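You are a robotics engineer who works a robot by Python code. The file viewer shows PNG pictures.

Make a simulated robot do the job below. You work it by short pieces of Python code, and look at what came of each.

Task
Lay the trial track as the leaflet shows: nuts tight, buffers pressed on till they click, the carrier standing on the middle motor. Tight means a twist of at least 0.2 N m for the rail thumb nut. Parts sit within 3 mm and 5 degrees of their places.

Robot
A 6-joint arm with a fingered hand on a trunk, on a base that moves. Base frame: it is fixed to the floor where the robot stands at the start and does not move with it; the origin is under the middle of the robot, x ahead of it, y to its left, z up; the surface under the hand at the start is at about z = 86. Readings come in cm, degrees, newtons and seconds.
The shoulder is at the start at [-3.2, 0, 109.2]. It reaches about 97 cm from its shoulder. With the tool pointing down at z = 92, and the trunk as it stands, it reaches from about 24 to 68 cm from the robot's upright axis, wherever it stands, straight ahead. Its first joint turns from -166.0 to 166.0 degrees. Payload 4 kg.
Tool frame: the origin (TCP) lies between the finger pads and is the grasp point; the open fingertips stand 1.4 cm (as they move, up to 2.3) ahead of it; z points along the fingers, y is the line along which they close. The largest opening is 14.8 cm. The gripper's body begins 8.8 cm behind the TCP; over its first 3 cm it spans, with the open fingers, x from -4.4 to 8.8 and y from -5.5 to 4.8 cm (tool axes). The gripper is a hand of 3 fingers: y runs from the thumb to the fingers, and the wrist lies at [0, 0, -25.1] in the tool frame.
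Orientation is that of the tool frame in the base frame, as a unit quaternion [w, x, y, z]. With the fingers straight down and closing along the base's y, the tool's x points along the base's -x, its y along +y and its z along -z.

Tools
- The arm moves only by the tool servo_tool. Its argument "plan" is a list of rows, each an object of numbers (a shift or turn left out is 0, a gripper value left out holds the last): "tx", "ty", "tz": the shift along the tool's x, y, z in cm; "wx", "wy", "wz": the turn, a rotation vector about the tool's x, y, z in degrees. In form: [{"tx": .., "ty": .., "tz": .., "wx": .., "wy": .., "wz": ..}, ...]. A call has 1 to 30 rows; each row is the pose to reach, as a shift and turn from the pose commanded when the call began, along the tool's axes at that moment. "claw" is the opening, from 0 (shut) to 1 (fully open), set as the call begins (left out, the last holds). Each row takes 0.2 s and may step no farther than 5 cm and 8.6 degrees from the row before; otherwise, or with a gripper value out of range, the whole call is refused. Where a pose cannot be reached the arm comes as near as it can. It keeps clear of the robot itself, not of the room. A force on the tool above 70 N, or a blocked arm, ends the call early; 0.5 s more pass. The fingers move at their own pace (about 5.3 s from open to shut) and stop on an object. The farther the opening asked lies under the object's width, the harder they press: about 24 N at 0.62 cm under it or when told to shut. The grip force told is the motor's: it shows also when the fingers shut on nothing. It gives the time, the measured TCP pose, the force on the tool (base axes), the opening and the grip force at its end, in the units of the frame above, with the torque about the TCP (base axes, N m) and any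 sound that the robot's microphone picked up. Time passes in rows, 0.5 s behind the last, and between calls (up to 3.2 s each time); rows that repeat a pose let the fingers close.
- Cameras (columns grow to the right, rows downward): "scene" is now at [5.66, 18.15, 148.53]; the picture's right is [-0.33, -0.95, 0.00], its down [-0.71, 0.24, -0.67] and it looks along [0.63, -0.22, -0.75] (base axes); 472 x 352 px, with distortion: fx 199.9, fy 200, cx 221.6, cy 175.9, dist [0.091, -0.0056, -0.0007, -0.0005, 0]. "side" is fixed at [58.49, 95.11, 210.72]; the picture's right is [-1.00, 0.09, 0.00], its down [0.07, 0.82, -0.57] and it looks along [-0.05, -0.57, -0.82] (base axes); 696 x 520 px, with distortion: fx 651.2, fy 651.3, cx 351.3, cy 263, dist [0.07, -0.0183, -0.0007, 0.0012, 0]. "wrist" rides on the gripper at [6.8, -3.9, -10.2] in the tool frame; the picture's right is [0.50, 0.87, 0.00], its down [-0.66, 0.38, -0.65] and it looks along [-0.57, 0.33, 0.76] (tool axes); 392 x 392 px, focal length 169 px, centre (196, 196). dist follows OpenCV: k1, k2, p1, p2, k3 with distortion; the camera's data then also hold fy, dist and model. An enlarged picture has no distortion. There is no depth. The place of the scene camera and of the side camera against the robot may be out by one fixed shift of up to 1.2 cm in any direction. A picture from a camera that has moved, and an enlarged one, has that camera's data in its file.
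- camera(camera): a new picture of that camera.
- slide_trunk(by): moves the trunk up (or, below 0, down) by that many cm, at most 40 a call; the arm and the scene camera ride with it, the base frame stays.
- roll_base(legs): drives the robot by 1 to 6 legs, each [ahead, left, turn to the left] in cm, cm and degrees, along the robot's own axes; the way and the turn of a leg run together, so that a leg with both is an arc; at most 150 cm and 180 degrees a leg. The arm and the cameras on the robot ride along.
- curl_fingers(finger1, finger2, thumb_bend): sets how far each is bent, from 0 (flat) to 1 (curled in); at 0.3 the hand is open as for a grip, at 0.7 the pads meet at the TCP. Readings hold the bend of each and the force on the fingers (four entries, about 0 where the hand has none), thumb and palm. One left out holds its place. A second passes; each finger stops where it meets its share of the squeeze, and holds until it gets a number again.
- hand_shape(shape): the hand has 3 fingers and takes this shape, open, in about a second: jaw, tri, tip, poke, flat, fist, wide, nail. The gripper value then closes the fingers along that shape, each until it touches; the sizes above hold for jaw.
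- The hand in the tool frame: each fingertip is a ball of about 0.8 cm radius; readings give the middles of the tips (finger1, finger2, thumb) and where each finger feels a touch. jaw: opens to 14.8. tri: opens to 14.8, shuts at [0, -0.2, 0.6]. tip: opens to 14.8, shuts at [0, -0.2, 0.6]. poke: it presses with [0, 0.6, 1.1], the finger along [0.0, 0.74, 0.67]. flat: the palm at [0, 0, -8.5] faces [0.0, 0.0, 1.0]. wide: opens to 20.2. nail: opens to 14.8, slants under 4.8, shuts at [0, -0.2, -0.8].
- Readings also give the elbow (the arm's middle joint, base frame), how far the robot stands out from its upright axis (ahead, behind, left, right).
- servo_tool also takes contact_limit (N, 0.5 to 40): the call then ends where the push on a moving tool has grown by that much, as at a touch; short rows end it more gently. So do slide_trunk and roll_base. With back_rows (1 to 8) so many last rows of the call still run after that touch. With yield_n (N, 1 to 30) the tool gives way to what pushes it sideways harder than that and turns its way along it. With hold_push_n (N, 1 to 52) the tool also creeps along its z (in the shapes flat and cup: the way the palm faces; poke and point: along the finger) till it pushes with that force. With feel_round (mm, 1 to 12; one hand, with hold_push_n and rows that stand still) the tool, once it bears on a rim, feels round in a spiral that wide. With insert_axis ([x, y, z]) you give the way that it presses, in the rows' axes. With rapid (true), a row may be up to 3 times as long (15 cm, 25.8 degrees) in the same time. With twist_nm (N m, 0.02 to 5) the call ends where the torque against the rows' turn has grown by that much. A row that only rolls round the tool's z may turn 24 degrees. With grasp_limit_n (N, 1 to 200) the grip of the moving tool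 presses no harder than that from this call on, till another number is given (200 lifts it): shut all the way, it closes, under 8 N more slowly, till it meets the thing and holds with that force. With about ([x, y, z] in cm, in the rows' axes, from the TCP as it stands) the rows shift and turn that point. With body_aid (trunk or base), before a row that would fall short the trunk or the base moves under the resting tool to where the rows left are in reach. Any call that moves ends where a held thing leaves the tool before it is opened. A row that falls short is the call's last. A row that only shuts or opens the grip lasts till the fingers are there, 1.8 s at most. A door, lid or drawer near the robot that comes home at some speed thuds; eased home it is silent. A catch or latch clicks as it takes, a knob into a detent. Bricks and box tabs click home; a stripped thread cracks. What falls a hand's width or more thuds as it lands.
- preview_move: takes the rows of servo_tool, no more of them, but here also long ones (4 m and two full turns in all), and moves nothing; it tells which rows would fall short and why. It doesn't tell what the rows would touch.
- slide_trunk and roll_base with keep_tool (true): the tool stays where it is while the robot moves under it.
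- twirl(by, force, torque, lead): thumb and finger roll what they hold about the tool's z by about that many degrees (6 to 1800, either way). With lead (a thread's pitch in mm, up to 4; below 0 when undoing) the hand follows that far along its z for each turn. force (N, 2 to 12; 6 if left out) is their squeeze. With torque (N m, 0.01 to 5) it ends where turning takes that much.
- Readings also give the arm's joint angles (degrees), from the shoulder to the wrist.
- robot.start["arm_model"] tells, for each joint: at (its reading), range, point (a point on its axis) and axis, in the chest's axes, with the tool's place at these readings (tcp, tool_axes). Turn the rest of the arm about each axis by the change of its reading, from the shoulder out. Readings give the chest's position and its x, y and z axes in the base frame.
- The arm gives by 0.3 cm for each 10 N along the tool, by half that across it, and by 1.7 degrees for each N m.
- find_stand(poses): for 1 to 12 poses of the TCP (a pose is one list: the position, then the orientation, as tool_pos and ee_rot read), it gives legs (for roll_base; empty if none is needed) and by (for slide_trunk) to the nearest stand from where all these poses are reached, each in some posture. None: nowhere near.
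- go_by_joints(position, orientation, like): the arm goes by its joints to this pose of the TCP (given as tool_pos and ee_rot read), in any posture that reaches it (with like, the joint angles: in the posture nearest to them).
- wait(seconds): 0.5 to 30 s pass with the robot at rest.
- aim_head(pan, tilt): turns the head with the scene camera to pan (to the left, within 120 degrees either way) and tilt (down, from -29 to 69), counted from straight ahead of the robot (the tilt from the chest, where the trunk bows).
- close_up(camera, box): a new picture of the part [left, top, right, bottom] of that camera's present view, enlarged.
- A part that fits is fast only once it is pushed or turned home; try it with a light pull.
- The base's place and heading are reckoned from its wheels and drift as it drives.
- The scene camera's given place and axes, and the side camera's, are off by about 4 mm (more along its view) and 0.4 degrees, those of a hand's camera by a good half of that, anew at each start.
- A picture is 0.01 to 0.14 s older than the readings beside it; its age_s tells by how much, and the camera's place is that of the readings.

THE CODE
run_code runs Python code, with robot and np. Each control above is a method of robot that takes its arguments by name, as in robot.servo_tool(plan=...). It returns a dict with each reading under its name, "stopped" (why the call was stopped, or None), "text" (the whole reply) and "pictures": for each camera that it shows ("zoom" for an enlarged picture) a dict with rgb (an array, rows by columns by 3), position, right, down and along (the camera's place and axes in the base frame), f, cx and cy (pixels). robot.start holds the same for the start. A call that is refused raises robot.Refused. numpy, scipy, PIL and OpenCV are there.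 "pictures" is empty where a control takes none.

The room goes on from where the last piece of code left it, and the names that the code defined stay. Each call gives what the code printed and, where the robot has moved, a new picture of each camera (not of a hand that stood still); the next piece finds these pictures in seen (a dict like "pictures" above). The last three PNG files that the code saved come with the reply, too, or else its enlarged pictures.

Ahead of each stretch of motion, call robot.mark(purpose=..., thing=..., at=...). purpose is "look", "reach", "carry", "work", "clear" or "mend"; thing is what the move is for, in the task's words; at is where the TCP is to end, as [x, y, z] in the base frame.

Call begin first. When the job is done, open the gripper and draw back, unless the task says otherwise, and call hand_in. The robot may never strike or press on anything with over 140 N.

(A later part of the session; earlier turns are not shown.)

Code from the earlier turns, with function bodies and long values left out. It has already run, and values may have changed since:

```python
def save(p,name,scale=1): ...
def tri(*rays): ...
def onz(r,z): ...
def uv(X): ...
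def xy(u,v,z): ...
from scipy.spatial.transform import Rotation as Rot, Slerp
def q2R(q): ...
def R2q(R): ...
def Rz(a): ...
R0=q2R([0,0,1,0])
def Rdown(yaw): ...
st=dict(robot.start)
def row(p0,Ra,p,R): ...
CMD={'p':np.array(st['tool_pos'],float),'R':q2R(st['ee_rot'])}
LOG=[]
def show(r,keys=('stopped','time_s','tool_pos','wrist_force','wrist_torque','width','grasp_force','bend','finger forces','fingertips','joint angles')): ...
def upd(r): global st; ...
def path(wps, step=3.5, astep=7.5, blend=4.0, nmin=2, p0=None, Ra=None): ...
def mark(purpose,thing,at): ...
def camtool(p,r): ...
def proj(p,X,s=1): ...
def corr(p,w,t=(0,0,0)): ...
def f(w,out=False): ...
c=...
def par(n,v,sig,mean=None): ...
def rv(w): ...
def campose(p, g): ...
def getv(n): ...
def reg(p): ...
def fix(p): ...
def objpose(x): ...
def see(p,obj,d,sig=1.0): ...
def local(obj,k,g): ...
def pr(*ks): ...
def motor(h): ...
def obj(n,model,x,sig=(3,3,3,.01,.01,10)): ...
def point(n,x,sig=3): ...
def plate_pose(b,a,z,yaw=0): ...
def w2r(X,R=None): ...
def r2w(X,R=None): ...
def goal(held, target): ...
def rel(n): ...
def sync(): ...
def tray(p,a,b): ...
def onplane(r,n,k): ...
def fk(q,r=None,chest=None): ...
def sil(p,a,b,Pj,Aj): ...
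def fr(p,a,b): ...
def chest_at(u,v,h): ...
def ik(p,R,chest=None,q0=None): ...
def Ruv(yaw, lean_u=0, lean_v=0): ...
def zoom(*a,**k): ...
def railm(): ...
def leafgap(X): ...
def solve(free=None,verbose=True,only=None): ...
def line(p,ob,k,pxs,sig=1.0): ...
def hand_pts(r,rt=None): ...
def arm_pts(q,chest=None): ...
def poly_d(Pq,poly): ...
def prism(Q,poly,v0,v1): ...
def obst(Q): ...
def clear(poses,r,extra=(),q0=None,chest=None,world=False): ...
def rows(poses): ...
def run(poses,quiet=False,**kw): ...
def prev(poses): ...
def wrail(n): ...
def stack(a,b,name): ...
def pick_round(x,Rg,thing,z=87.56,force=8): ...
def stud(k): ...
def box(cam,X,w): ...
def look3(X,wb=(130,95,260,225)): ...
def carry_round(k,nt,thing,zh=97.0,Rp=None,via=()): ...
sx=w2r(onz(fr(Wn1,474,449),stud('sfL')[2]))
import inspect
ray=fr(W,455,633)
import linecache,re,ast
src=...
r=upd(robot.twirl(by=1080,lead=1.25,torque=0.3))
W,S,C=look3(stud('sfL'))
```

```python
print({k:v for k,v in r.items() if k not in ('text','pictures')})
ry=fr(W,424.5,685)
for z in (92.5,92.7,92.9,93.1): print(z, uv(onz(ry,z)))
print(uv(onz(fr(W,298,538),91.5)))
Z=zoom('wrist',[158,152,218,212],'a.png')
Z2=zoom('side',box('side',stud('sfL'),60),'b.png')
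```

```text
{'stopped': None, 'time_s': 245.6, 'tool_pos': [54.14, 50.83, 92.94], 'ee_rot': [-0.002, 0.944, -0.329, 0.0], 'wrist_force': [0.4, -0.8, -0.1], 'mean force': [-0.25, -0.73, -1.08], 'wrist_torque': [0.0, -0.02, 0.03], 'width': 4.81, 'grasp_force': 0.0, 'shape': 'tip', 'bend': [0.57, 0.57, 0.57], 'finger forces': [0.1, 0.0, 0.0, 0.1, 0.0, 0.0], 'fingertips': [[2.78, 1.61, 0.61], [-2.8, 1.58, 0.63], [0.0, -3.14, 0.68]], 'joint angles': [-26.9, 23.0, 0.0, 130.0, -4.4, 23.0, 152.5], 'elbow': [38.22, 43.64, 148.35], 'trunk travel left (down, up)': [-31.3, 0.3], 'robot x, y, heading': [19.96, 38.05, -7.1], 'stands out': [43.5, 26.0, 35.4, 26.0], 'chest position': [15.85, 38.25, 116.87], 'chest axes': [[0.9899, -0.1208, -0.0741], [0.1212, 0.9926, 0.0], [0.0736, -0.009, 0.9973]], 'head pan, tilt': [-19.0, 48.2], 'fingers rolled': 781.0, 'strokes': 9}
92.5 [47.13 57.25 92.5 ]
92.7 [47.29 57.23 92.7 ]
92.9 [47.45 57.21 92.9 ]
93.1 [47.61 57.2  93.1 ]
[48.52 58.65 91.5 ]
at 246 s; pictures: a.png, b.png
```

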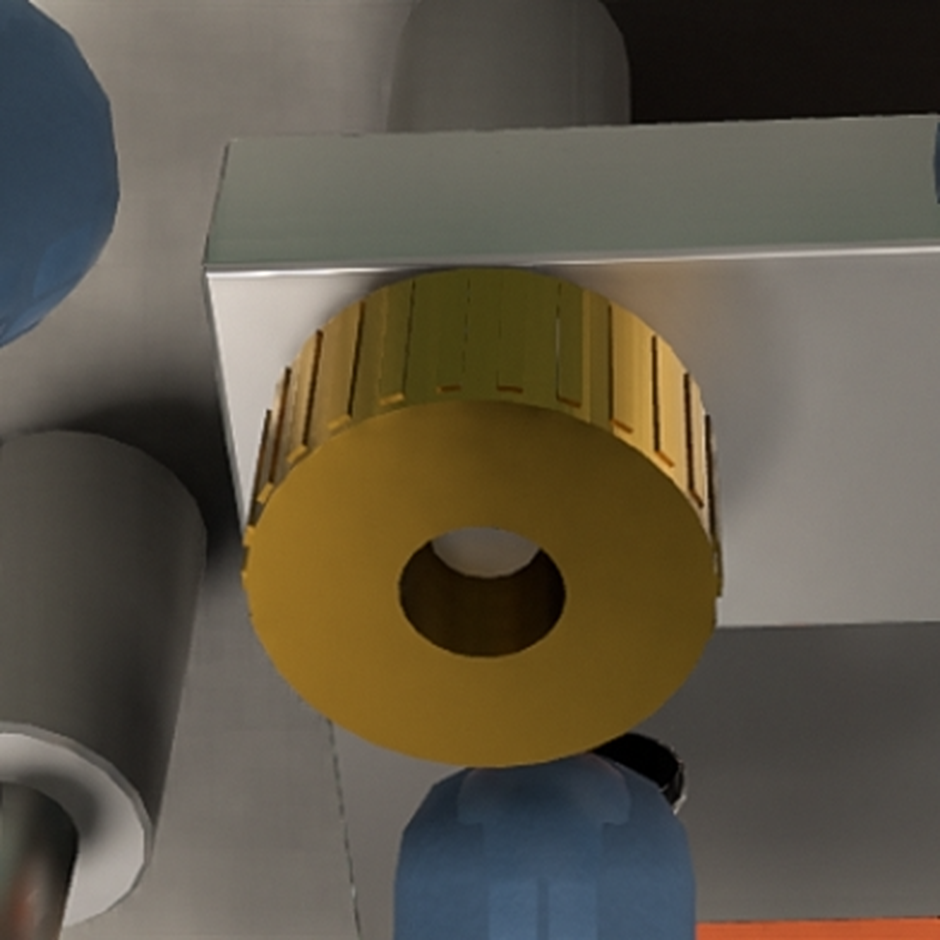

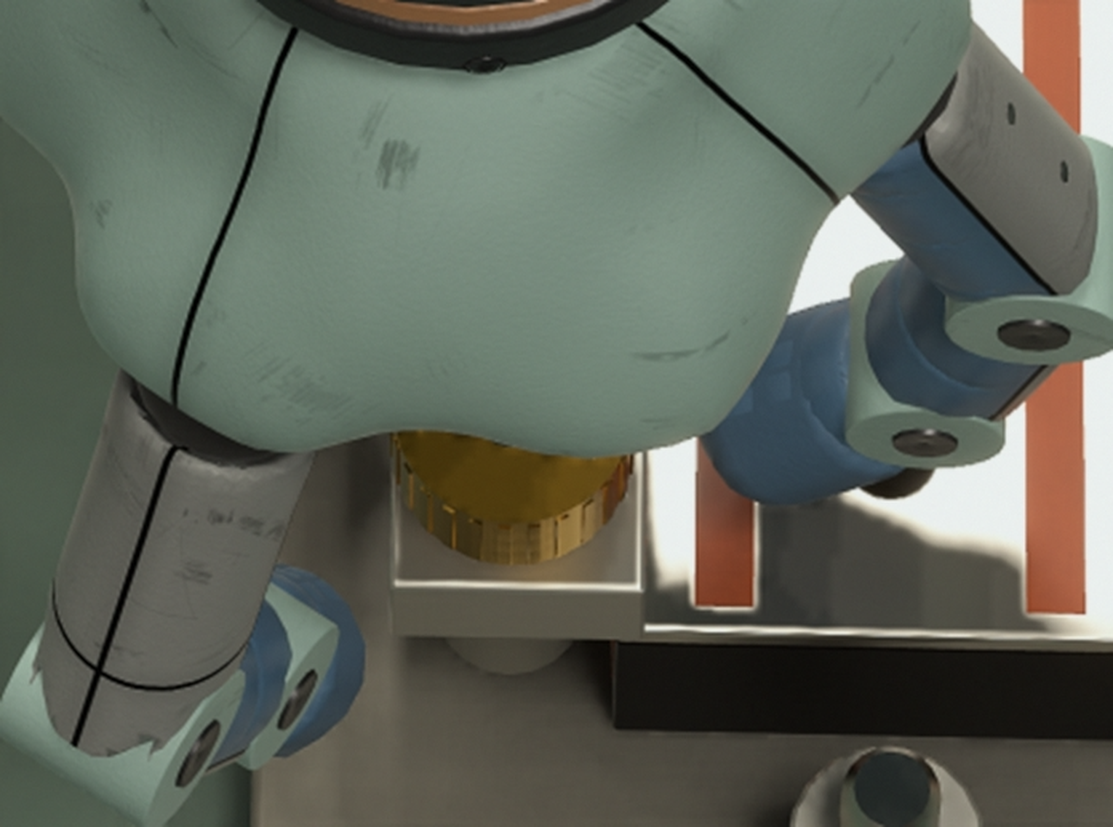

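```python
def rollrows(ang,step=23.5,pre=(),sh=(0,0,0),ease=True):
    n=2
    while True:
        w=np.array([min(1,(i+1)/2.0,(n-i)/2.0) if ease else 1 for i in range(n)])
        if w.sum()*step>=abs(ang): break
        n+=1
    a=np.cumsum(w)/w.sum()*ang
    return list(pre)+[dict(tx=float(sh[0]),ty=float(sh[1]),tz=float(sh[2]),wz=float(x)) for x in a]
def hard_sync():
    CMD['p']=np.array(st['tool_pos'],float); CMD['R']=q2R(st['ee_rot'])
def wind_back(p,j6=-158,claw=0.225):
    sh=CMD['R'].T@(np.array(p)-CMD['p']); ang=j6-st['joint angles'][-1]
    pre=([{}] if st['grasp_force']>1 else [])+[dict(tx=float(sh[0]),ty=float(sh[1]),tz=float(sh[2]))]
    pre=[q or dict(tz=0.0) for q in pre]
    r=upd(robot.servo_tool(plan=rollrows(ang,pre=pre,sh=sh),claw=claw)); hard_sync(); show(r); return r
def stroke(j6=160,step=23.5,twist=0.28,grip=12):
    ang=j6-st['joint angles'][-1]
    pl=rollrows(ang,step,pre=[dict(tz=0.0)] if st['grasp_force']<1 else [])[:30]
    r=upd(robot.servo_tool(plan=pl,claw=0.0,grasp_limit_n=grip,twist_nm=twist)); hard_sync(); show(r); return r
c=w2r(xy(47.35,57.17,93.1)); print(c)
hard_sync()
mark('work','rail thumb nut',c)
r=wind_back(c)
W=zoom('wrist',[130,95,260,225],'a.png')
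```

```text
Traceback (most recent call last):
  File "code95", line 20, in <module>
    c=w2r(xy(47.35,57.17,93.1)); print(c)
          ~~^^^^^^^^^^^^^^^^^^
  File "code12", line 6, in xy
    def xy(u,v,z): return U*u+V*v+Z*z
                                  ~^~
TypeError: unsupported operand type(s) for *: 'dict' and 'float'
at 246 s; pictures: none, as the robot has not moved
```

```python
Z=np.array([0,0,1.0])
# check for other clobbered globals used by helpers
used=set()
for k_,v_ in list(globals().items()):
    if inspect.isfunction(v_) and v_.__code__.co_filename.startswith('code'): used|=set(v_.__code__.co_names)
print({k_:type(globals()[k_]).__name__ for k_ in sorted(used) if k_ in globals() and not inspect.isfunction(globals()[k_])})
cn=w2r(xy(47.35,57.17,93.1)); print(cn)
hard_sync()
mark('work','rail thumb nut',cn)
r=wind_back(cn)
W=zoom('wrist',[130,95,260,225],'a.png')
```

```text
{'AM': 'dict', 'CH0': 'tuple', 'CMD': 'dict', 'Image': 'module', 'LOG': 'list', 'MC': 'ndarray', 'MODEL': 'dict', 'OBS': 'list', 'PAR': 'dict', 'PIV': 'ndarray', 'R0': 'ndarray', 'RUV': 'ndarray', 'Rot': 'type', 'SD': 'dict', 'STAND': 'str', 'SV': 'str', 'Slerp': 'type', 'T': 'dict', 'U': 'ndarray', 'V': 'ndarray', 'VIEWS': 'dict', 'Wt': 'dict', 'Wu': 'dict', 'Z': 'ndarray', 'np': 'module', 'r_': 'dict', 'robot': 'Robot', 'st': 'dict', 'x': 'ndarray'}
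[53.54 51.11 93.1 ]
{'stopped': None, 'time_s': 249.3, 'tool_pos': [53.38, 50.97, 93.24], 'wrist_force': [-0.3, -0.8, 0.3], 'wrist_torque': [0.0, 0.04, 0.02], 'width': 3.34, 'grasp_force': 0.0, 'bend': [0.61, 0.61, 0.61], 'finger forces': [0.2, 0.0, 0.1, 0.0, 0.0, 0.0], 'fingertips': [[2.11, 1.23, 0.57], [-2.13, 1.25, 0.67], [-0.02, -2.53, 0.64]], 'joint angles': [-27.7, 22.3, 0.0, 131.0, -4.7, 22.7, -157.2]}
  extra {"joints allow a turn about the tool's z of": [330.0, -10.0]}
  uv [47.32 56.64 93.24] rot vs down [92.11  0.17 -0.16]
at 249 s; pictures: scene, wrist, side, a.png
```

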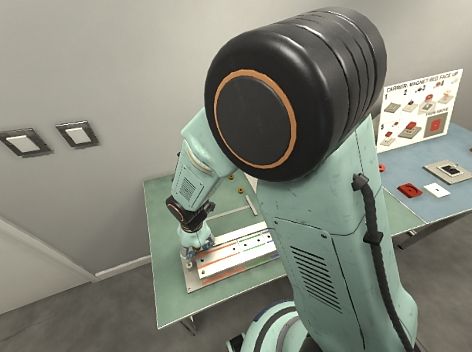

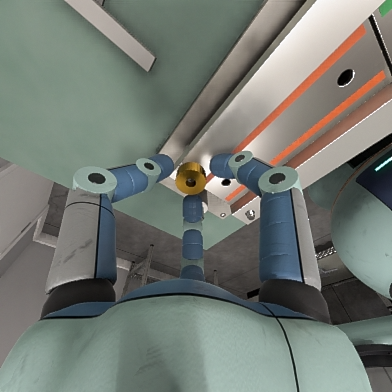

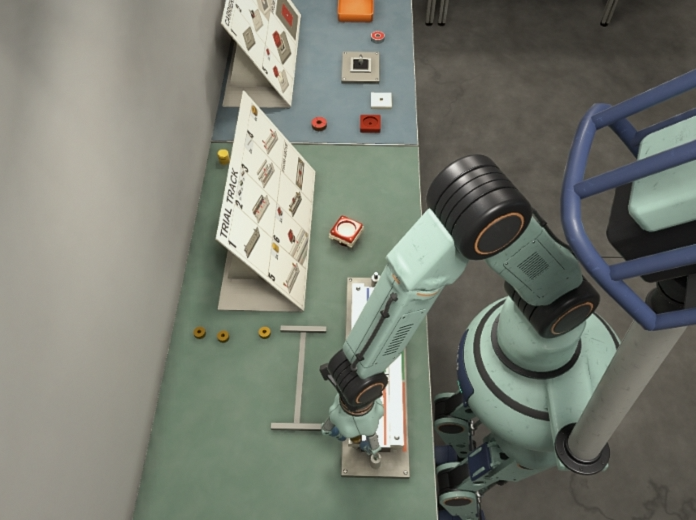

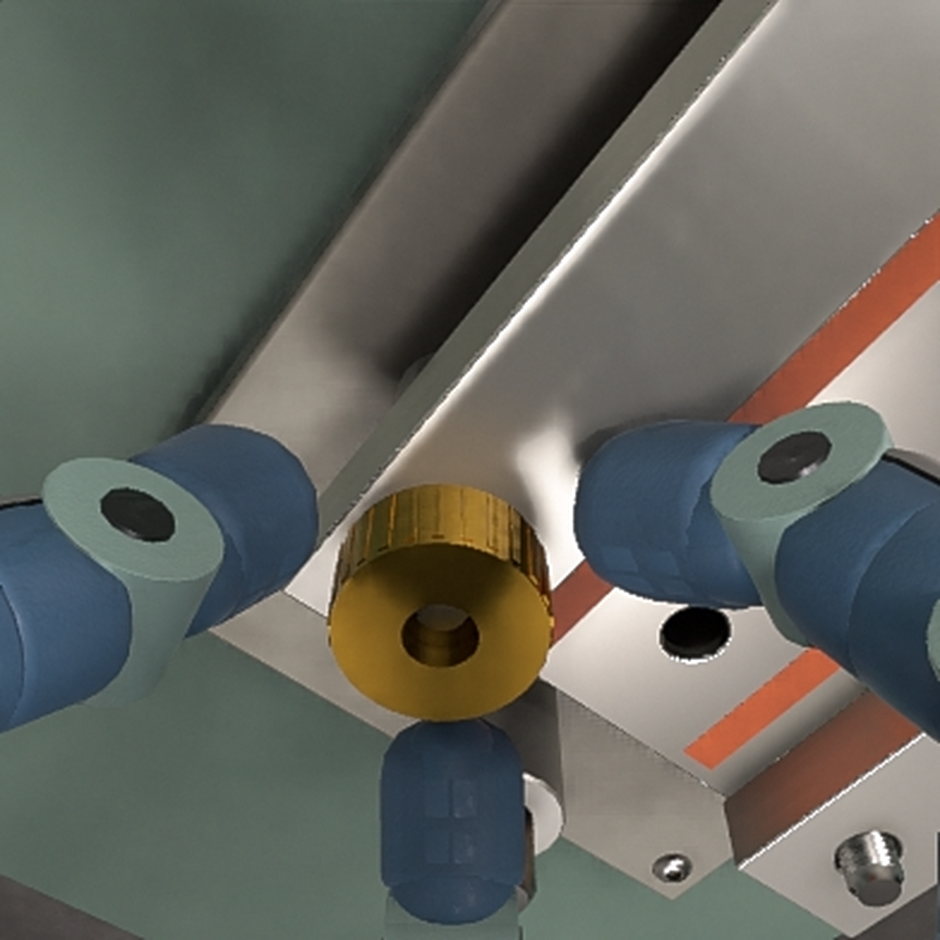

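```python
ry=fr(W,440,636)
for z in (92.7,92.9,93.1): print(z, uv(onz(ry,z)), onplane(tray(W,440,636),[0,0,1],93.24-z))
print(uv(onz(fr(W,283,591),91.5)))
Wz=zoom('wrist',[161,150,221,210],'a.png')
Sz=zoom('side',box('side',stud('sfL'),60),'b.png')
```

```text
92.7 [47.12 57.23 92.7 ] [-0.24  0.06  0.54]
92.9 [47.2  57.11 92.9 ] [-0.1  -0.01  0.34]
93.1 [47.29 56.99 93.1 ] [ 0.03 -0.08  0.14]
[48.5  58.62 91.5 ]
at 249 s; pictures: a.png, b.png
```

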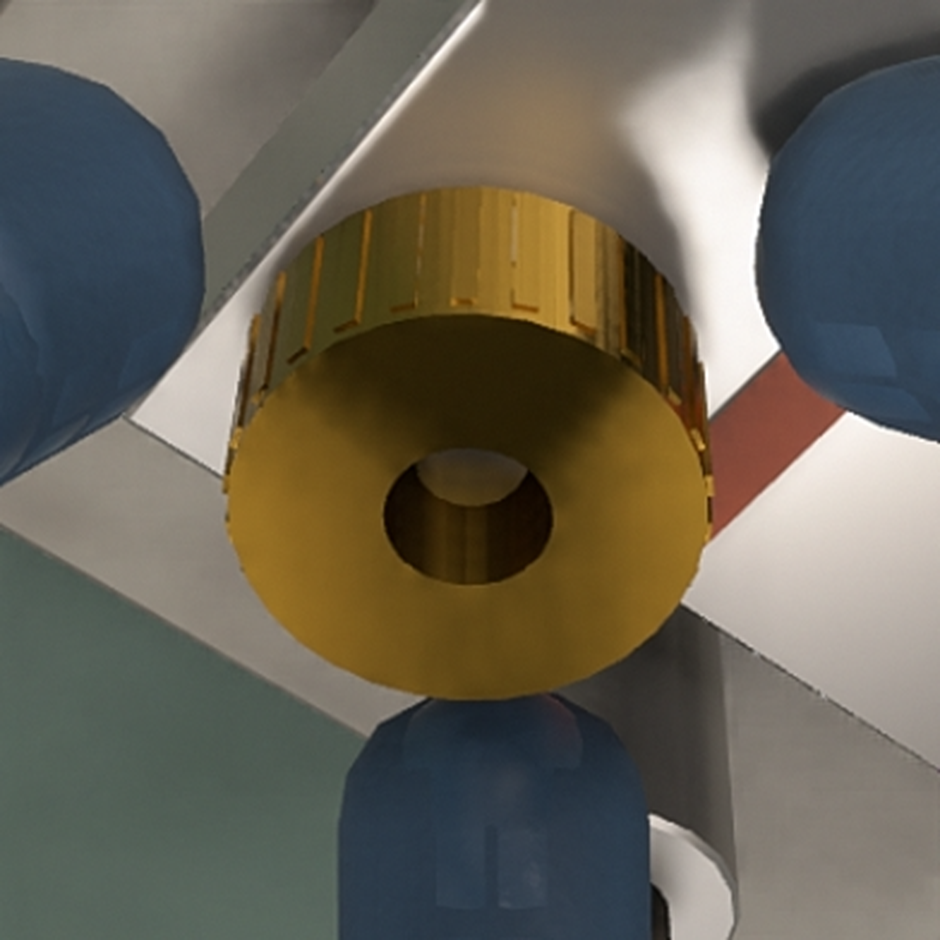

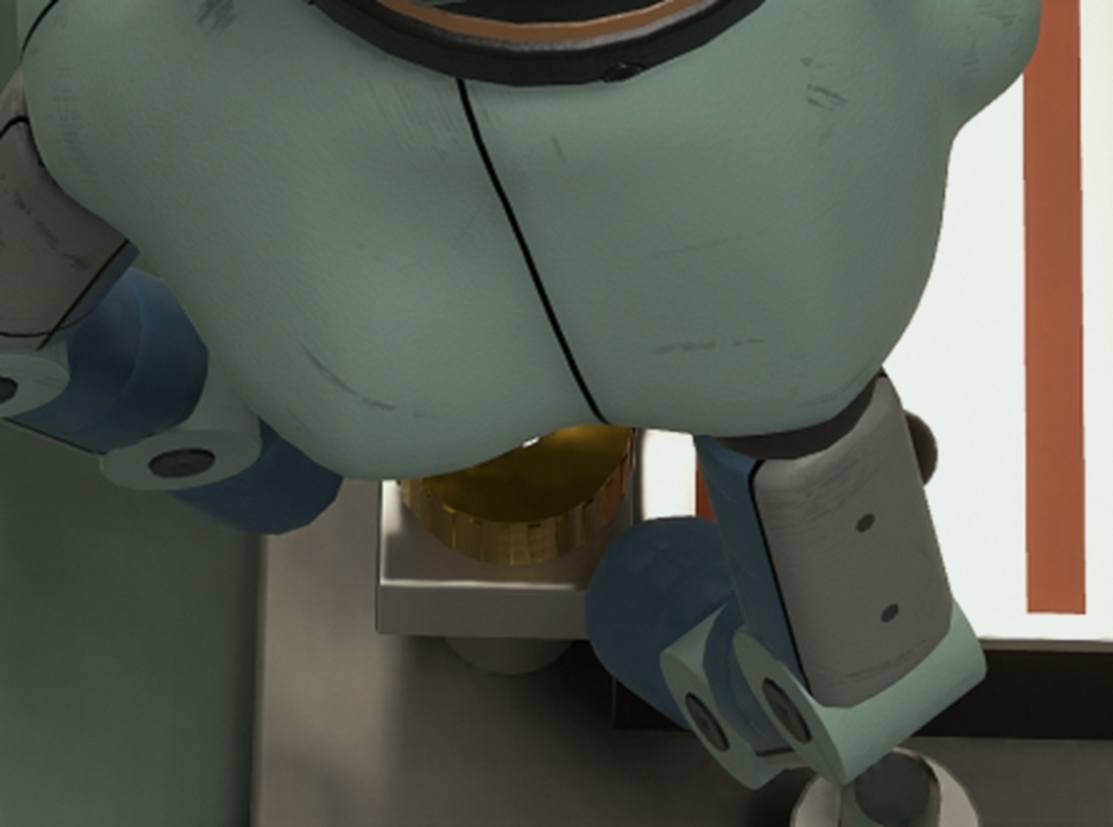

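```python
def stroke(j6=160,step=23.5,twist=0.28,grip=12,p=None):
    sh=np.zeros(3) if p is None else CMD['R'].T@(np.array(p)-CMD['p'])
    ang=j6-st['joint angles'][-1]; s0=dict(tx=float(sh[0]),ty=float(sh[1]),tz=float(sh[2]))
    pre=([s0] if p is not None else [])+([dict(s0)] if st['grasp_force']<1 else [])
    pl=rollrows(ang,step,pre=pre,sh=sh)[:30]
    r=upd(robot.servo_tool(plan=pl,claw=0.0,grasp_limit_n=grip,twist_nm=twist)); hard_sync(); show(r); return r
r=stroke(p=[53.42,51.02,93.1],step=18)
Wz=zoom('wrist',[150,135,240,225],'a.png')
Sz=zoom('side',box('side',stud('sfL'),60),'b.png')
```

```text
{'stopped': 'stopped in row 8: the torque grew by the amount asked; the commanded pose is now the measured one', 'time_s': 251.1, 'tool_pos': [53.86, 51.24, 93.18], 'wrist_force': [2.8, 1.4, 1.4], 'wrist_torque': [-0.02, 0.02, 0.07], 'width': 1.91, 'grasp_force': 12.1, 'bend': [0.63, 0.68, 0.66], 'finger forces': [13.2, 9.2, 0.0, 0.1, 11.2, 0.1], 'fingertips': [[1.8, 0.96, 0.58], [-1.18, 0.51, 0.43], [-0.02, -1.55, 0.64]], 'joint angles': [-28.0, 22.5, 0.0, 130.8, -5.8, 22.0, -99.1]}
  extra {'touch': [[1.51, 0.62, 0.93], [-0.69, 0.41, 0.41], [0.38, -1.61, 1.29]], "joints allow a turn about the tool's z of": [270.0, -70.0], 'stopped in row 8': 'the torque grew by the amount asked; the commanded pose is now the measured one'}
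  uv [47.76 56.97 93.18] rot vs down [35.53  0.24 -1.13]
at 251 s; pictures: scene, wrist, side, a.png, b.png
```

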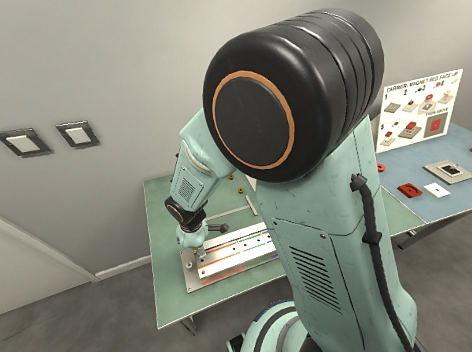

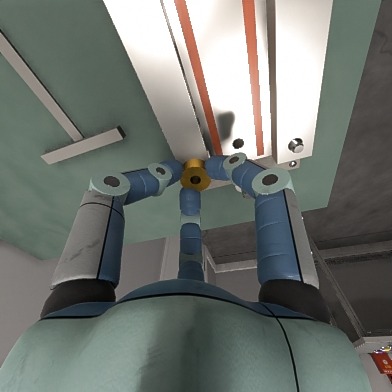

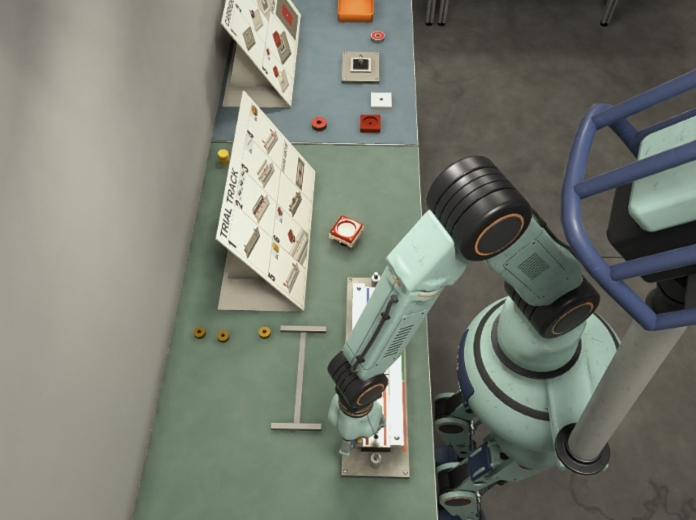

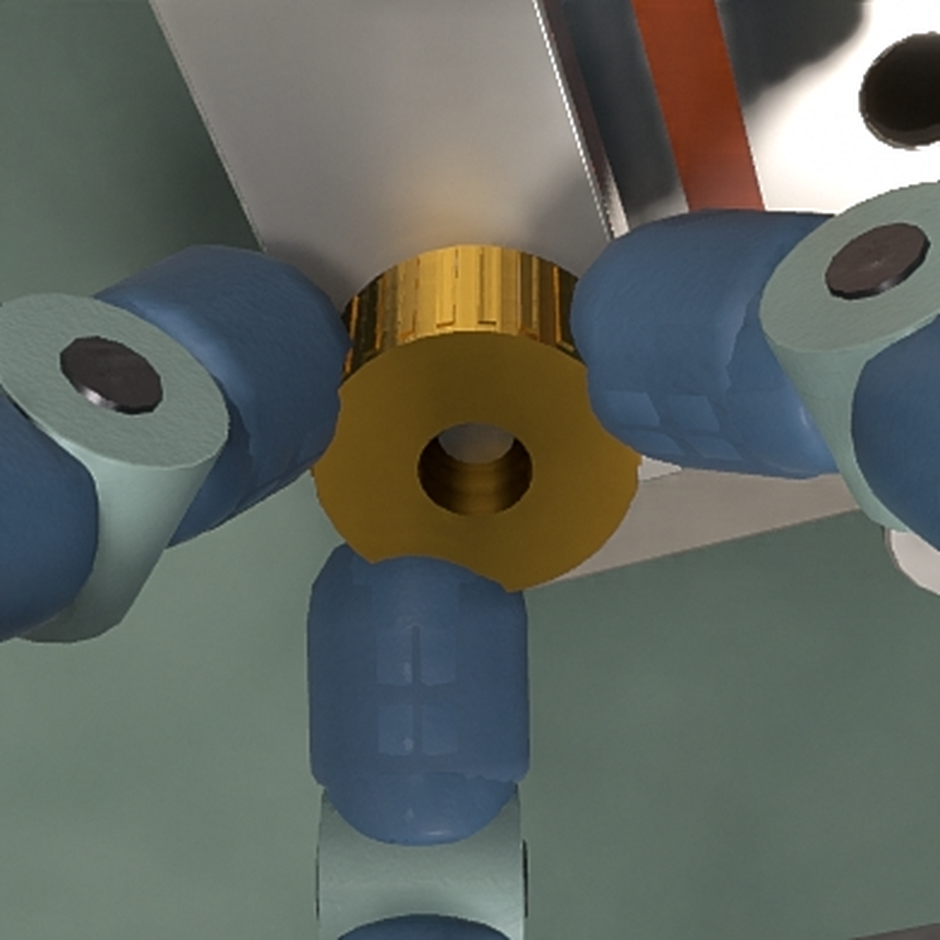

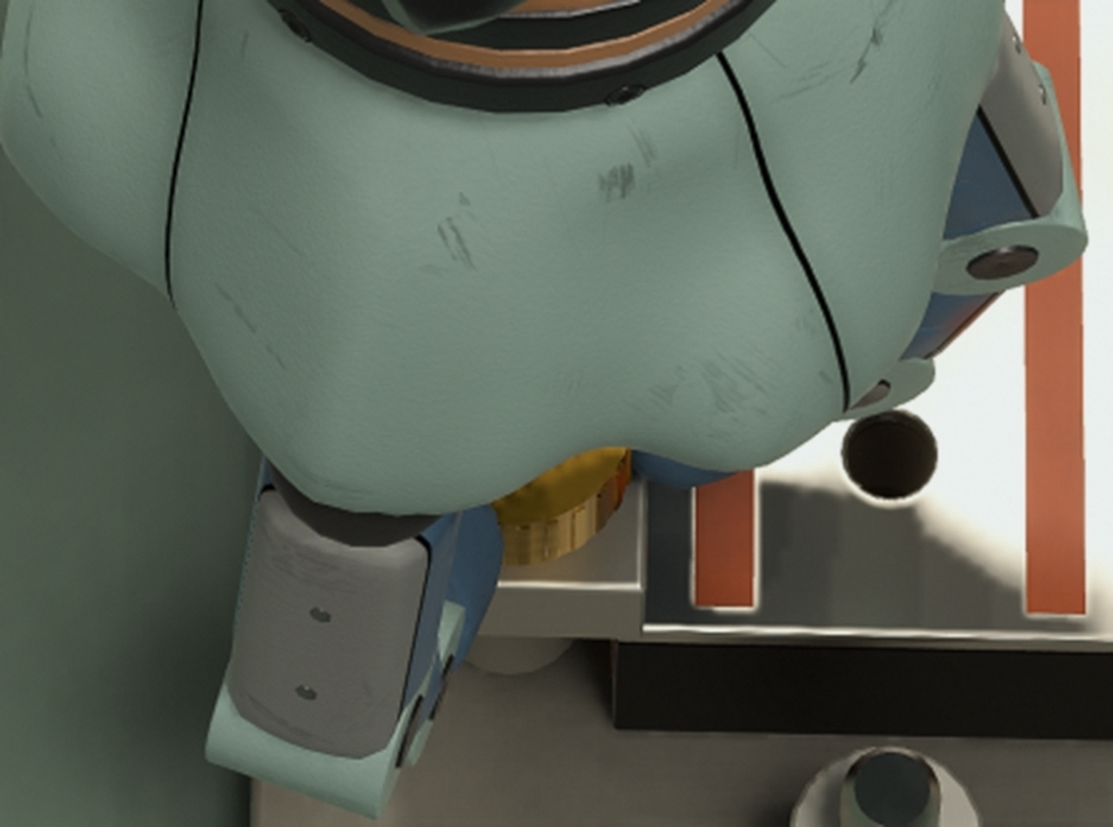

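```python
for i,l in enumerate(LOG[-8:]): print(i-8,l['time_s'],l['tool_pos'],l['ee_rot'])
def wr(l,px,py,pic=W):
    o,d=tray(pic,px,py); R=q2R(l['ee_rot']); return np.array(l['tool_pos'])+R@o,R@d
L0,L1,L2,L3,L4,L5=LOG[-6:]
for z in (91.5,91.7,91.9):
    f_=lambda l,a,b,pic=W:uv(r2w(onz(wr(l,a,b,pic),z)))[:2]
    print(z,'near edge: v0',f_(L0,570,340),'v1',f_(L1,580,458),'v2',f_(L2,600,634),'v3',f_(L3,530,701))
    print('    far edge: v0',f_(L0,250,508),'v2',f_(L2,339,455),'v3',f_(L3,298,538),'v4',f_(L4,283,591))
    print('    now',f_(L5,265,248,Wz),f_(L5,150,0,Wz),f_(L5,608,235,Wz),f_(L5,533,0,Wz))
for z in (92.7,92.9,93.1,93.3):
    f_=lambda l,a,b,pic=W:uv(r2w(onz(wr(l,a,b,pic),z)))[:2]
    print(z,'nut v1',f_(L1,471,633),'v2',f_(L2,455,633),'v3',f_(L3,424.5,685),'v4',f_(L4,440,636),'v5',f_(L5,475,469,Wz), 'dia4',np.linalg.norm(f_(L4,329,630)-f_(L4,552,630)))
```

```text
-8 148.2 [58.3, 33.75, 87.48] [-0.002, 0.316, 0.949, -0.002]
-7 149.9 [58.29, 33.75, 87.47] [-0.002, 0.316, 0.949, -0.002]
-6 152.6 [53.4, 50.8, 96.88] [0.001, 0.317, 0.949, 0.001]
-5 155.7 [53.44, 50.87, 93.65] [0.001, 0.317, 0.949, 0.002]
-4 171.0 [53.4, 51.11, 93.37] [-0.001, 0.948, -0.319, -0.001]
-3 245.6 [54.14, 50.83, 92.94] [-0.002, 0.944, -0.329, 0.0]
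-2 249.3 [53.38, 50.97, 93.24] [-0.002, 0.72, -0.694, 0.0]
-1 251.1 [53.86, 51.24, 93.18] [0.01, -0.305, 0.952, -0.001]
91.5 near edge: v0 [46.11 58.47] v1 [46.17 58.47] v2 [46.01 55.26] v3 [46.03 56.  ]
    far edge: v0 [48.69 53.82] v2 [48.54 58.35] v3 [48.52 58.65] v4 [48.5  58.62]
    now [48.52 55.67] [48.55 53.63] [45.97 56.35] [46.   54.43]
91.7 near edge: v0 [46.03 58.46] v1 [46.06 58.45] v2 [46.15 55.28] v3 [46.19 56.  ]
    far edge: v0 [48.57 53.86] v2 [48.64 58.32] v3 [48.65 58.61] v4 [48.55 58.49]
    now [48.46 55.57] [48.49 53.56] [45.95 56.24] [45.98 54.35]
91.9 near edge: v0 [45.94 58.44] v1 [45.95 58.43] v2 [46.3  55.31] v3 [46.36 56.01]
    far edge: v0 [48.45 53.9 ] v2 [48.75 58.3 ] v3 [48.77 58.57] v4 [48.61 58.35]
    now [48.4  55.47] [48.43 53.5 ] [45.93 56.13] [45.95 54.28]
92.7 nut v1 [47.78 57.2 ] v2 [46.92 57.05] v3 [47.29 57.23] v4 [47.12 57.23] v5 [47.33 57.32] dia4 2.5074464160197234
92.9 nut v1 [47.63 57.2 ] v2 [47.07 57.05] v3 [47.45 57.21] v4 [47.2  57.11] v5 [47.28 57.18] dia4 2.4622681331018845
93.1 nut v1 [47.48 57.2 ] v2 [47.22 57.04] v3 [47.61 57.2 ] v4 [47.29 56.99] v5 [47.24 57.04] dia4 2.417089850184046
93.3 nut v1 [47.33 57.2 ] v2 [47.37 57.04] v3 [47.77 57.18] v4 [47.38 56.87] v5 [47.19 56.9 ] dia4 2.3719115672662006
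at 251 s; pictures: none, as the robot has not moved
```

```python
Rn=q2R(st['ee_rot']); pn=np.array(st['tool_pos'])
for t_,f_ in zip(st['touch'],st['fingertips']): print(uv(r2w(pn+Rn@t_)),uv(r2w(pn+Rn@f_)))
A1=zoom('wrist',[276,126,316,166],'a.png')
A2=zoom('wrist',[171,152,221,202],'b.png')
A3=zoom('scene',box('scene',w2r(stud('sfL')),40),'c.png')
```

```text
[46.14 56.78 92.22] [45.69 56.83 92.56]
[47.89 58.1  92.78] [48.19 58.51 92.77]
[48.48 55.9  91.9 ] [48.73 56.21 92.55]
at 251 s; pictures: a.png, b.png, c.png
```

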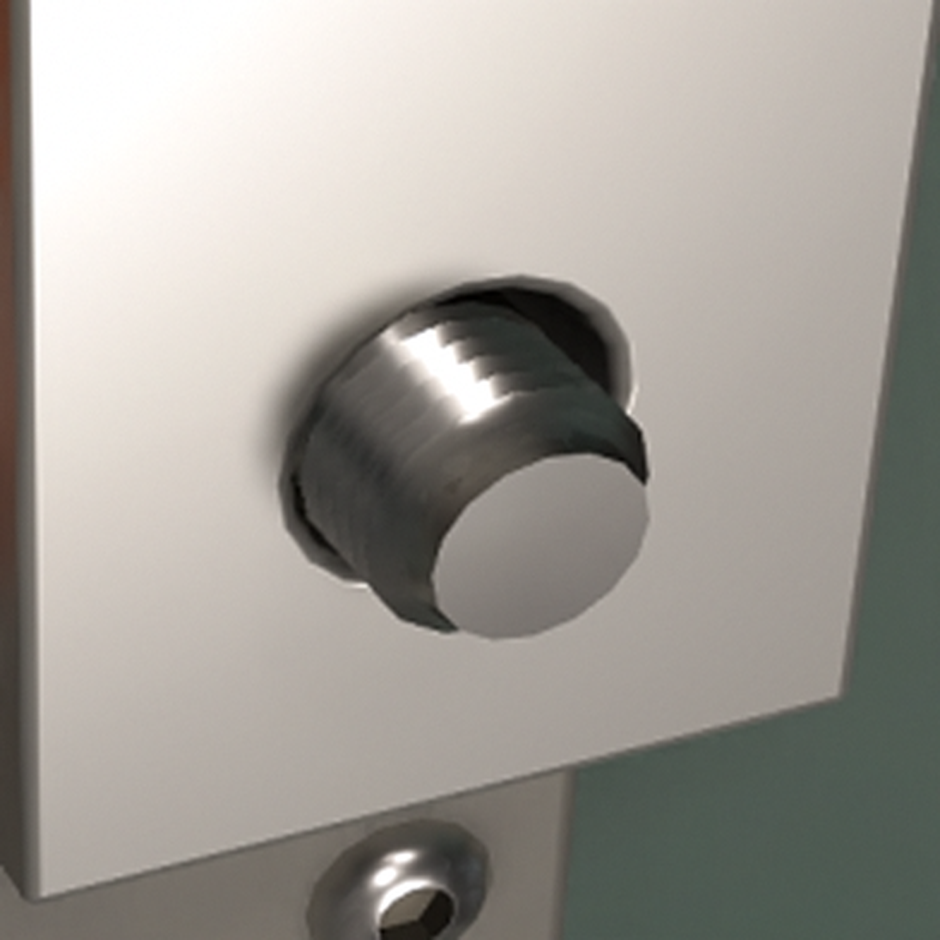

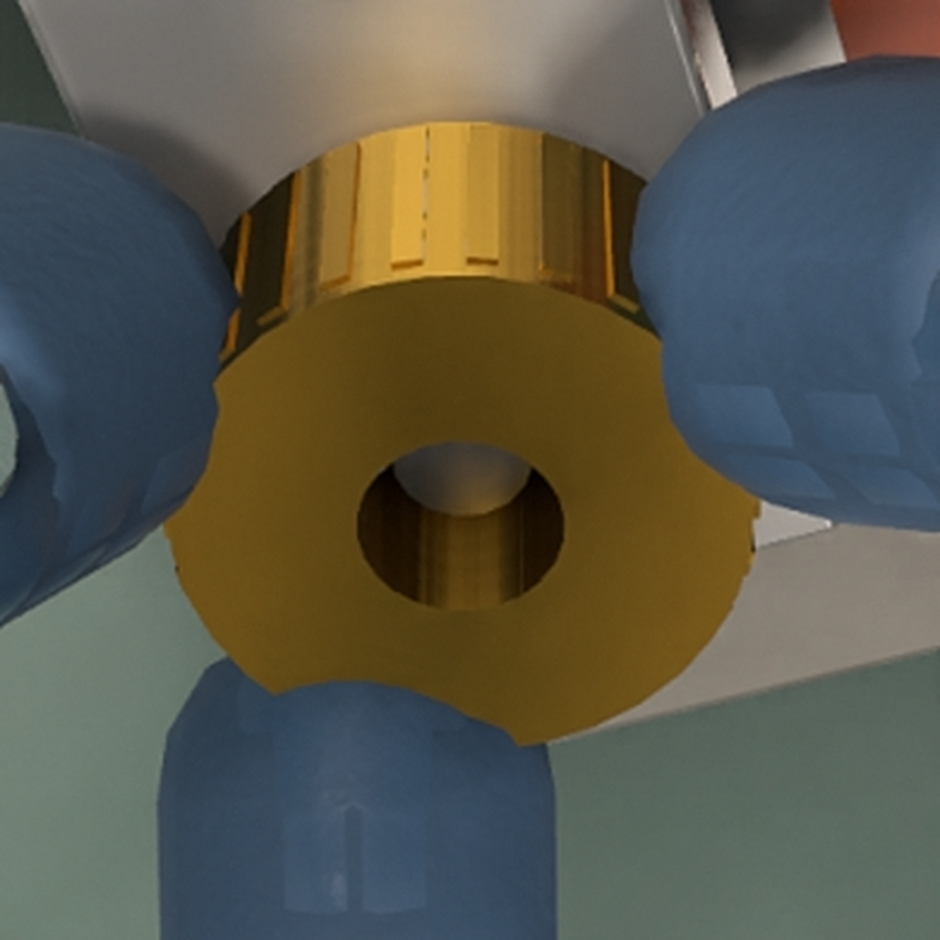

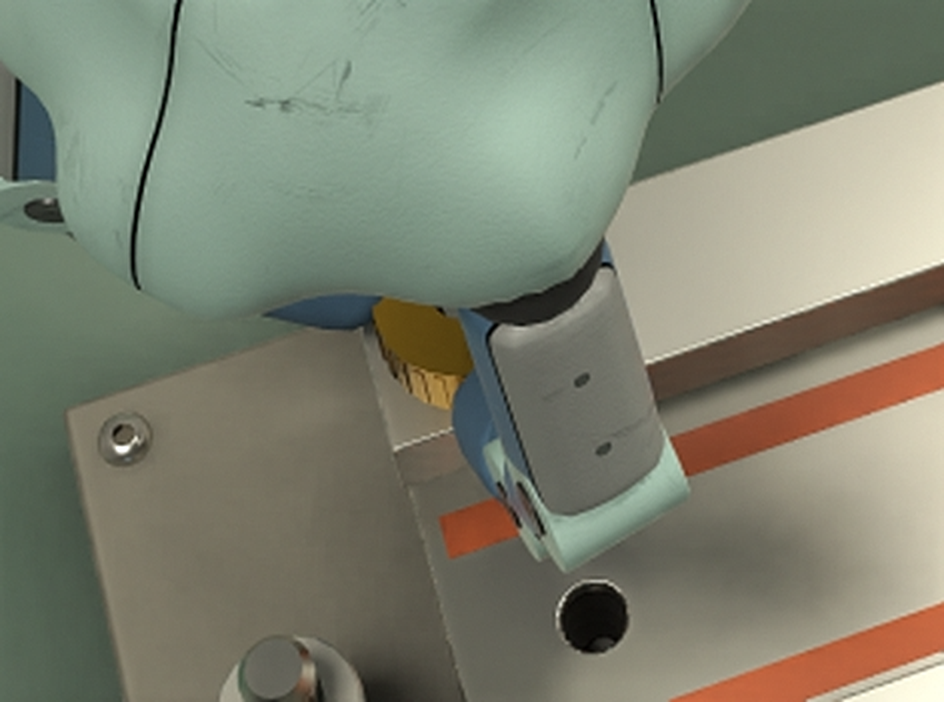

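```python
zr=91.6
o,d=fr(A1,541,545); e=d[:2]/np.linalg.norm(d[:2])
h_near=onz(fr(A1,372,340),zr); print('hole near',uv(h_near),'hole dia',np.linalg.norm(onz(fr(A1,290,530),zr)-onz(fr(A1,620,335),zr)))
hc=onz(fr(A1,457,431),zr)
for zs in (92.2,92.3,92.4,92.5):
    cs=onz(fr(A1,541,545),zs); print(zs,'top dia',np.linalg.norm(onz(fr(A1,445,610),zs)-onz(fr(A1,638,480),zs)),'axis-hole near',(cs-h_near)[:2]@e,'axis-hole centre',(cs-hc)[:2]@e, uv(cs))
print('rail corners',uv(onz(fr(A1,30,900),zr)),uv(onz(fr(A1,846,695),zr)),uv(hc))
zt=92.88
cn_=onz(fr(A2,461,526),zt); o,d=fr(A2,461,526); e=d[:2]/np.linalg.norm(d[:2])
print('nut r',(cn_-onz(fr(A2,465,276),zt))[:2]@e, np.linalg.norm(onz(fr(A2,170,520),zt)-onz(fr(A2,754,520),zt))/2)
for zb in (91.5,91.6,91.7,91.8): print(zb,'bottom r',(cn_-onz(fr(A2,465,121),zb))[:2]@e)
for zs in (92.3,92.4,92.5): print(zs,'stud far edge r',(onz(fr(A2,463,516),zs)-cn_)[:2]@e)
print('rail end',uv(onz(fr(A2,835,525),zr)),'nut',uv(cn_))
```

```text
hole near [39.75 56.77 91.6 ] hole dia 1.0220670207423879
92.2 top dia 0.5983127781116396 axis-hole near 0.5672183735602061 axis-hole centre 0.08654022733713483 [39.47 57.27 92.2 ]
92.3 top dia 0.5930855192835504 axis-hole near 0.4871723269312771 axis-hole centre 0.006494180708205774 [39.52 57.2  92.3 ]
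92.4 top dia 0.587858260455461 axis-hole near 0.4071262803023384 axis-hole centre -0.07355186592073291 [39.56 57.14 92.4 ]
92.5 top dia 0.5826310016273744 axis-hole near 0.32708023367340594 axis-hole centre -0.15359791254966534 [39.61 57.07 92.5 ]
rail corners [40.76 58.55 91.6 ] [38.2  58.53 91.6 ] [39.48 57.17 91.6 ]
nut r 1.2127947008521616 1.2205073835199916
91.5 bottom r 1.1256133152893226
91.6 bottom r 1.1812374137816208
91.7 bottom r 1.2368615122739193
91.8 bottom r 1.292485610766211
92.3 stud far edge r 0.37005771335371807
92.4 stud far edge r 0.29732924839528746
92.5 stud far edge r 0.2246007834368632
rail end [45.92 58.6  91.6 ] nut [47.29 57.2  92.88]
at 251 s; pictures: none, as the robot has not moved
```

```python
def level(R):
    yaw=Rot.from_matrix(R@R0.T).as_euler('zxy',degrees=True)[0]
    return Rot.from_euler('z',yaw,degrees=True).as_matrix()@R0
cn=np.array([53.44,51.1,93.38])
mark('mend','rail thumb nut',cn)
r=run([(CMD['p'],CMD['R']),(cn,level(CMD['R']))],claw=0.21)
W=zoom('wrist',[130,95,260,225],'a.png')
```

```text
{'stopped': None, 'time_s': 252.5, 'tool_pos': [53.31, 50.95, 93.28], 'wrist_force': [0.2, -0.6, 0.9], 'wrist_torque': [0.01, -0.03, -0.04], 'width': 3.23, 'grasp_force': 0.0, 'bend': [0.61, 0.62, 0.61], 'finger forces': [0.1, 0.0, 0.0, 0.1, 0.0, 0.1], 'fingertips': [[2.13, 1.24, 0.61], [-2.06, 1.18, 0.59], [0.02, -2.38, 0.63]], 'joint angles': [-27.7, 22.1, 0.0, 130.9, -4.3, 23.3, -100.7]}
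  extra {"joints allow a turn about the tool's z of": [270.0, -70.0]}
  uv [47.25 56.62 93.28] rot vs down [35.28  0.29  0.21]
at 253 s; pictures: scene, wrist, side, a.png
```

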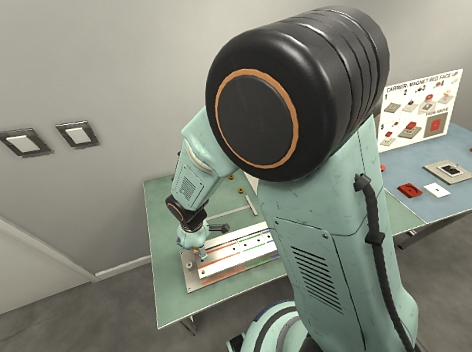

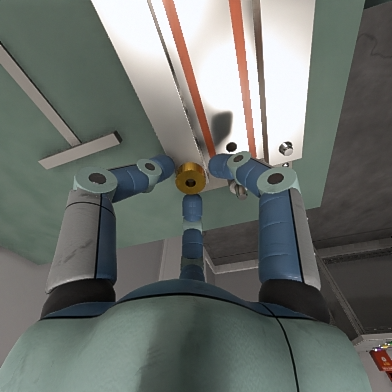

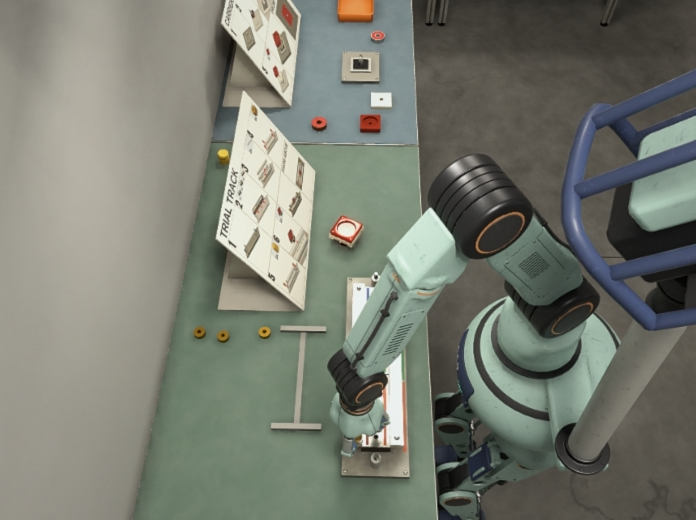

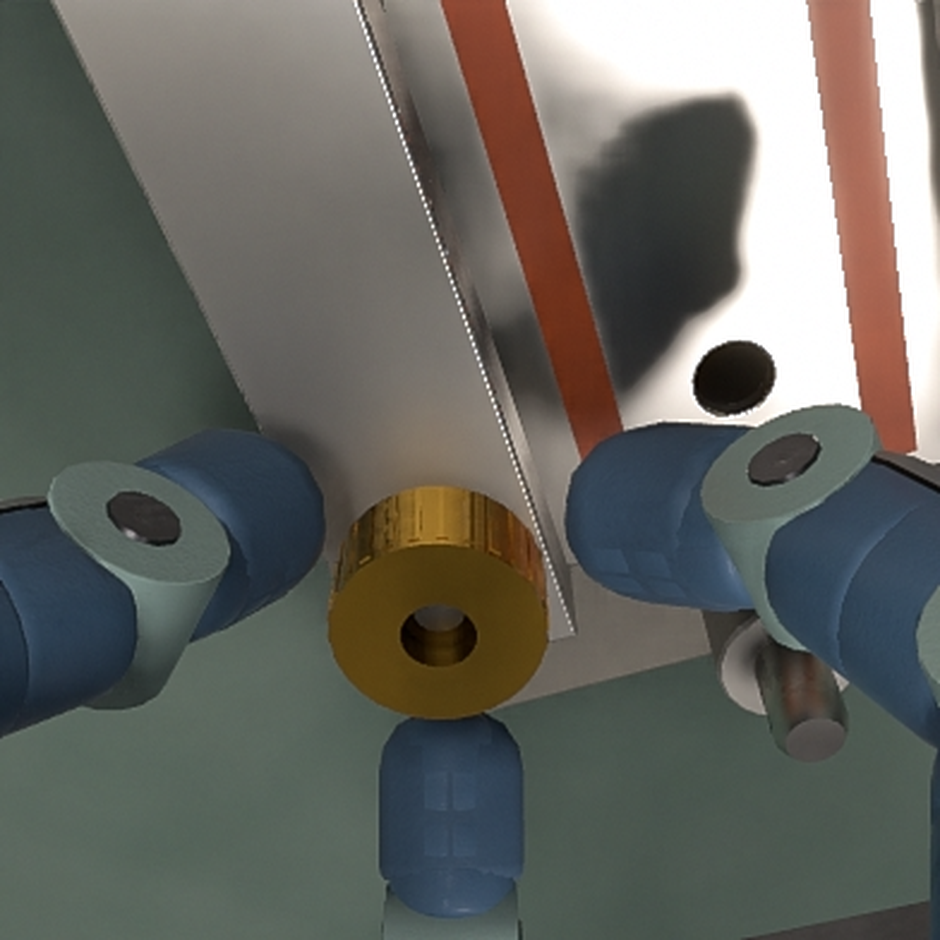

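```python
hard_sync()
print(onplane(tray(W,438,635),[0,0,1],0.4))
mark('work','rail thumb nut',cn)
r=stroke(p=[53.43,51.04,93.40],step=15)
print(r['text'][-300:])
Wz=zoom('wrist',[150,135,240,225],'a.png')
Sz=zoom('side',box('side',stud('sfL'),60),'b.png')
```

```text
[-0.14 -0.02  0.4 ]
{'stopped': None, 'time_s': 257.1, 'tool_pos': [53.69, 51.09, 93.24], 'wrist_force': [2.3, -1.1, 0.3], 'wrist_torque': [0.01, 0.0, 0.12], 'width': 2.13, 'grasp_force': 11.6, 'bend': [0.66, 0.65, 0.64], 'finger forces': [11.3, 11.1, 0.1, 0.0, 7.2, 0.0], 'fingertips': [[1.36, 0.76, 0.49], [-1.56, 0.86, 0.51], [-0.04, -1.78, 0.52]], 'joint angles': [-27.9, 22.3, 0.0, 130.5, -5.2, 23.5, 161.1]}
  extra {'touch': [[0.87, 0.62, 0.52], [-1.15, 0.69, 0.58], [-0.15, -1.0, 0.55]], "joints allow a turn about the tool's z of": [10.0, -330.0]}
  uv [47.61 56.8  93.24] rot vs down [134.57  -0.04  -0.11]
 [10.0, -330.0]
trunk travel left (down, up): [-31.4, 0.3]
robot x, y, heading: [19.96, 38.05, -7.1]
stands out: [42.9, 26.0, 35.4, 26.0]
chest position: [15.88, 38.23, 116.87]
chest axes: [[0.9899, -0.1208, -0.0745], [0.1212, 0.9926, 0.0001], [0.0739, -0.0091, 0.9972]]
head pan, tilt: [-19.0, 48.2]
at 257 s; pictures: scene, wrist, side, a.png, b.png
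```

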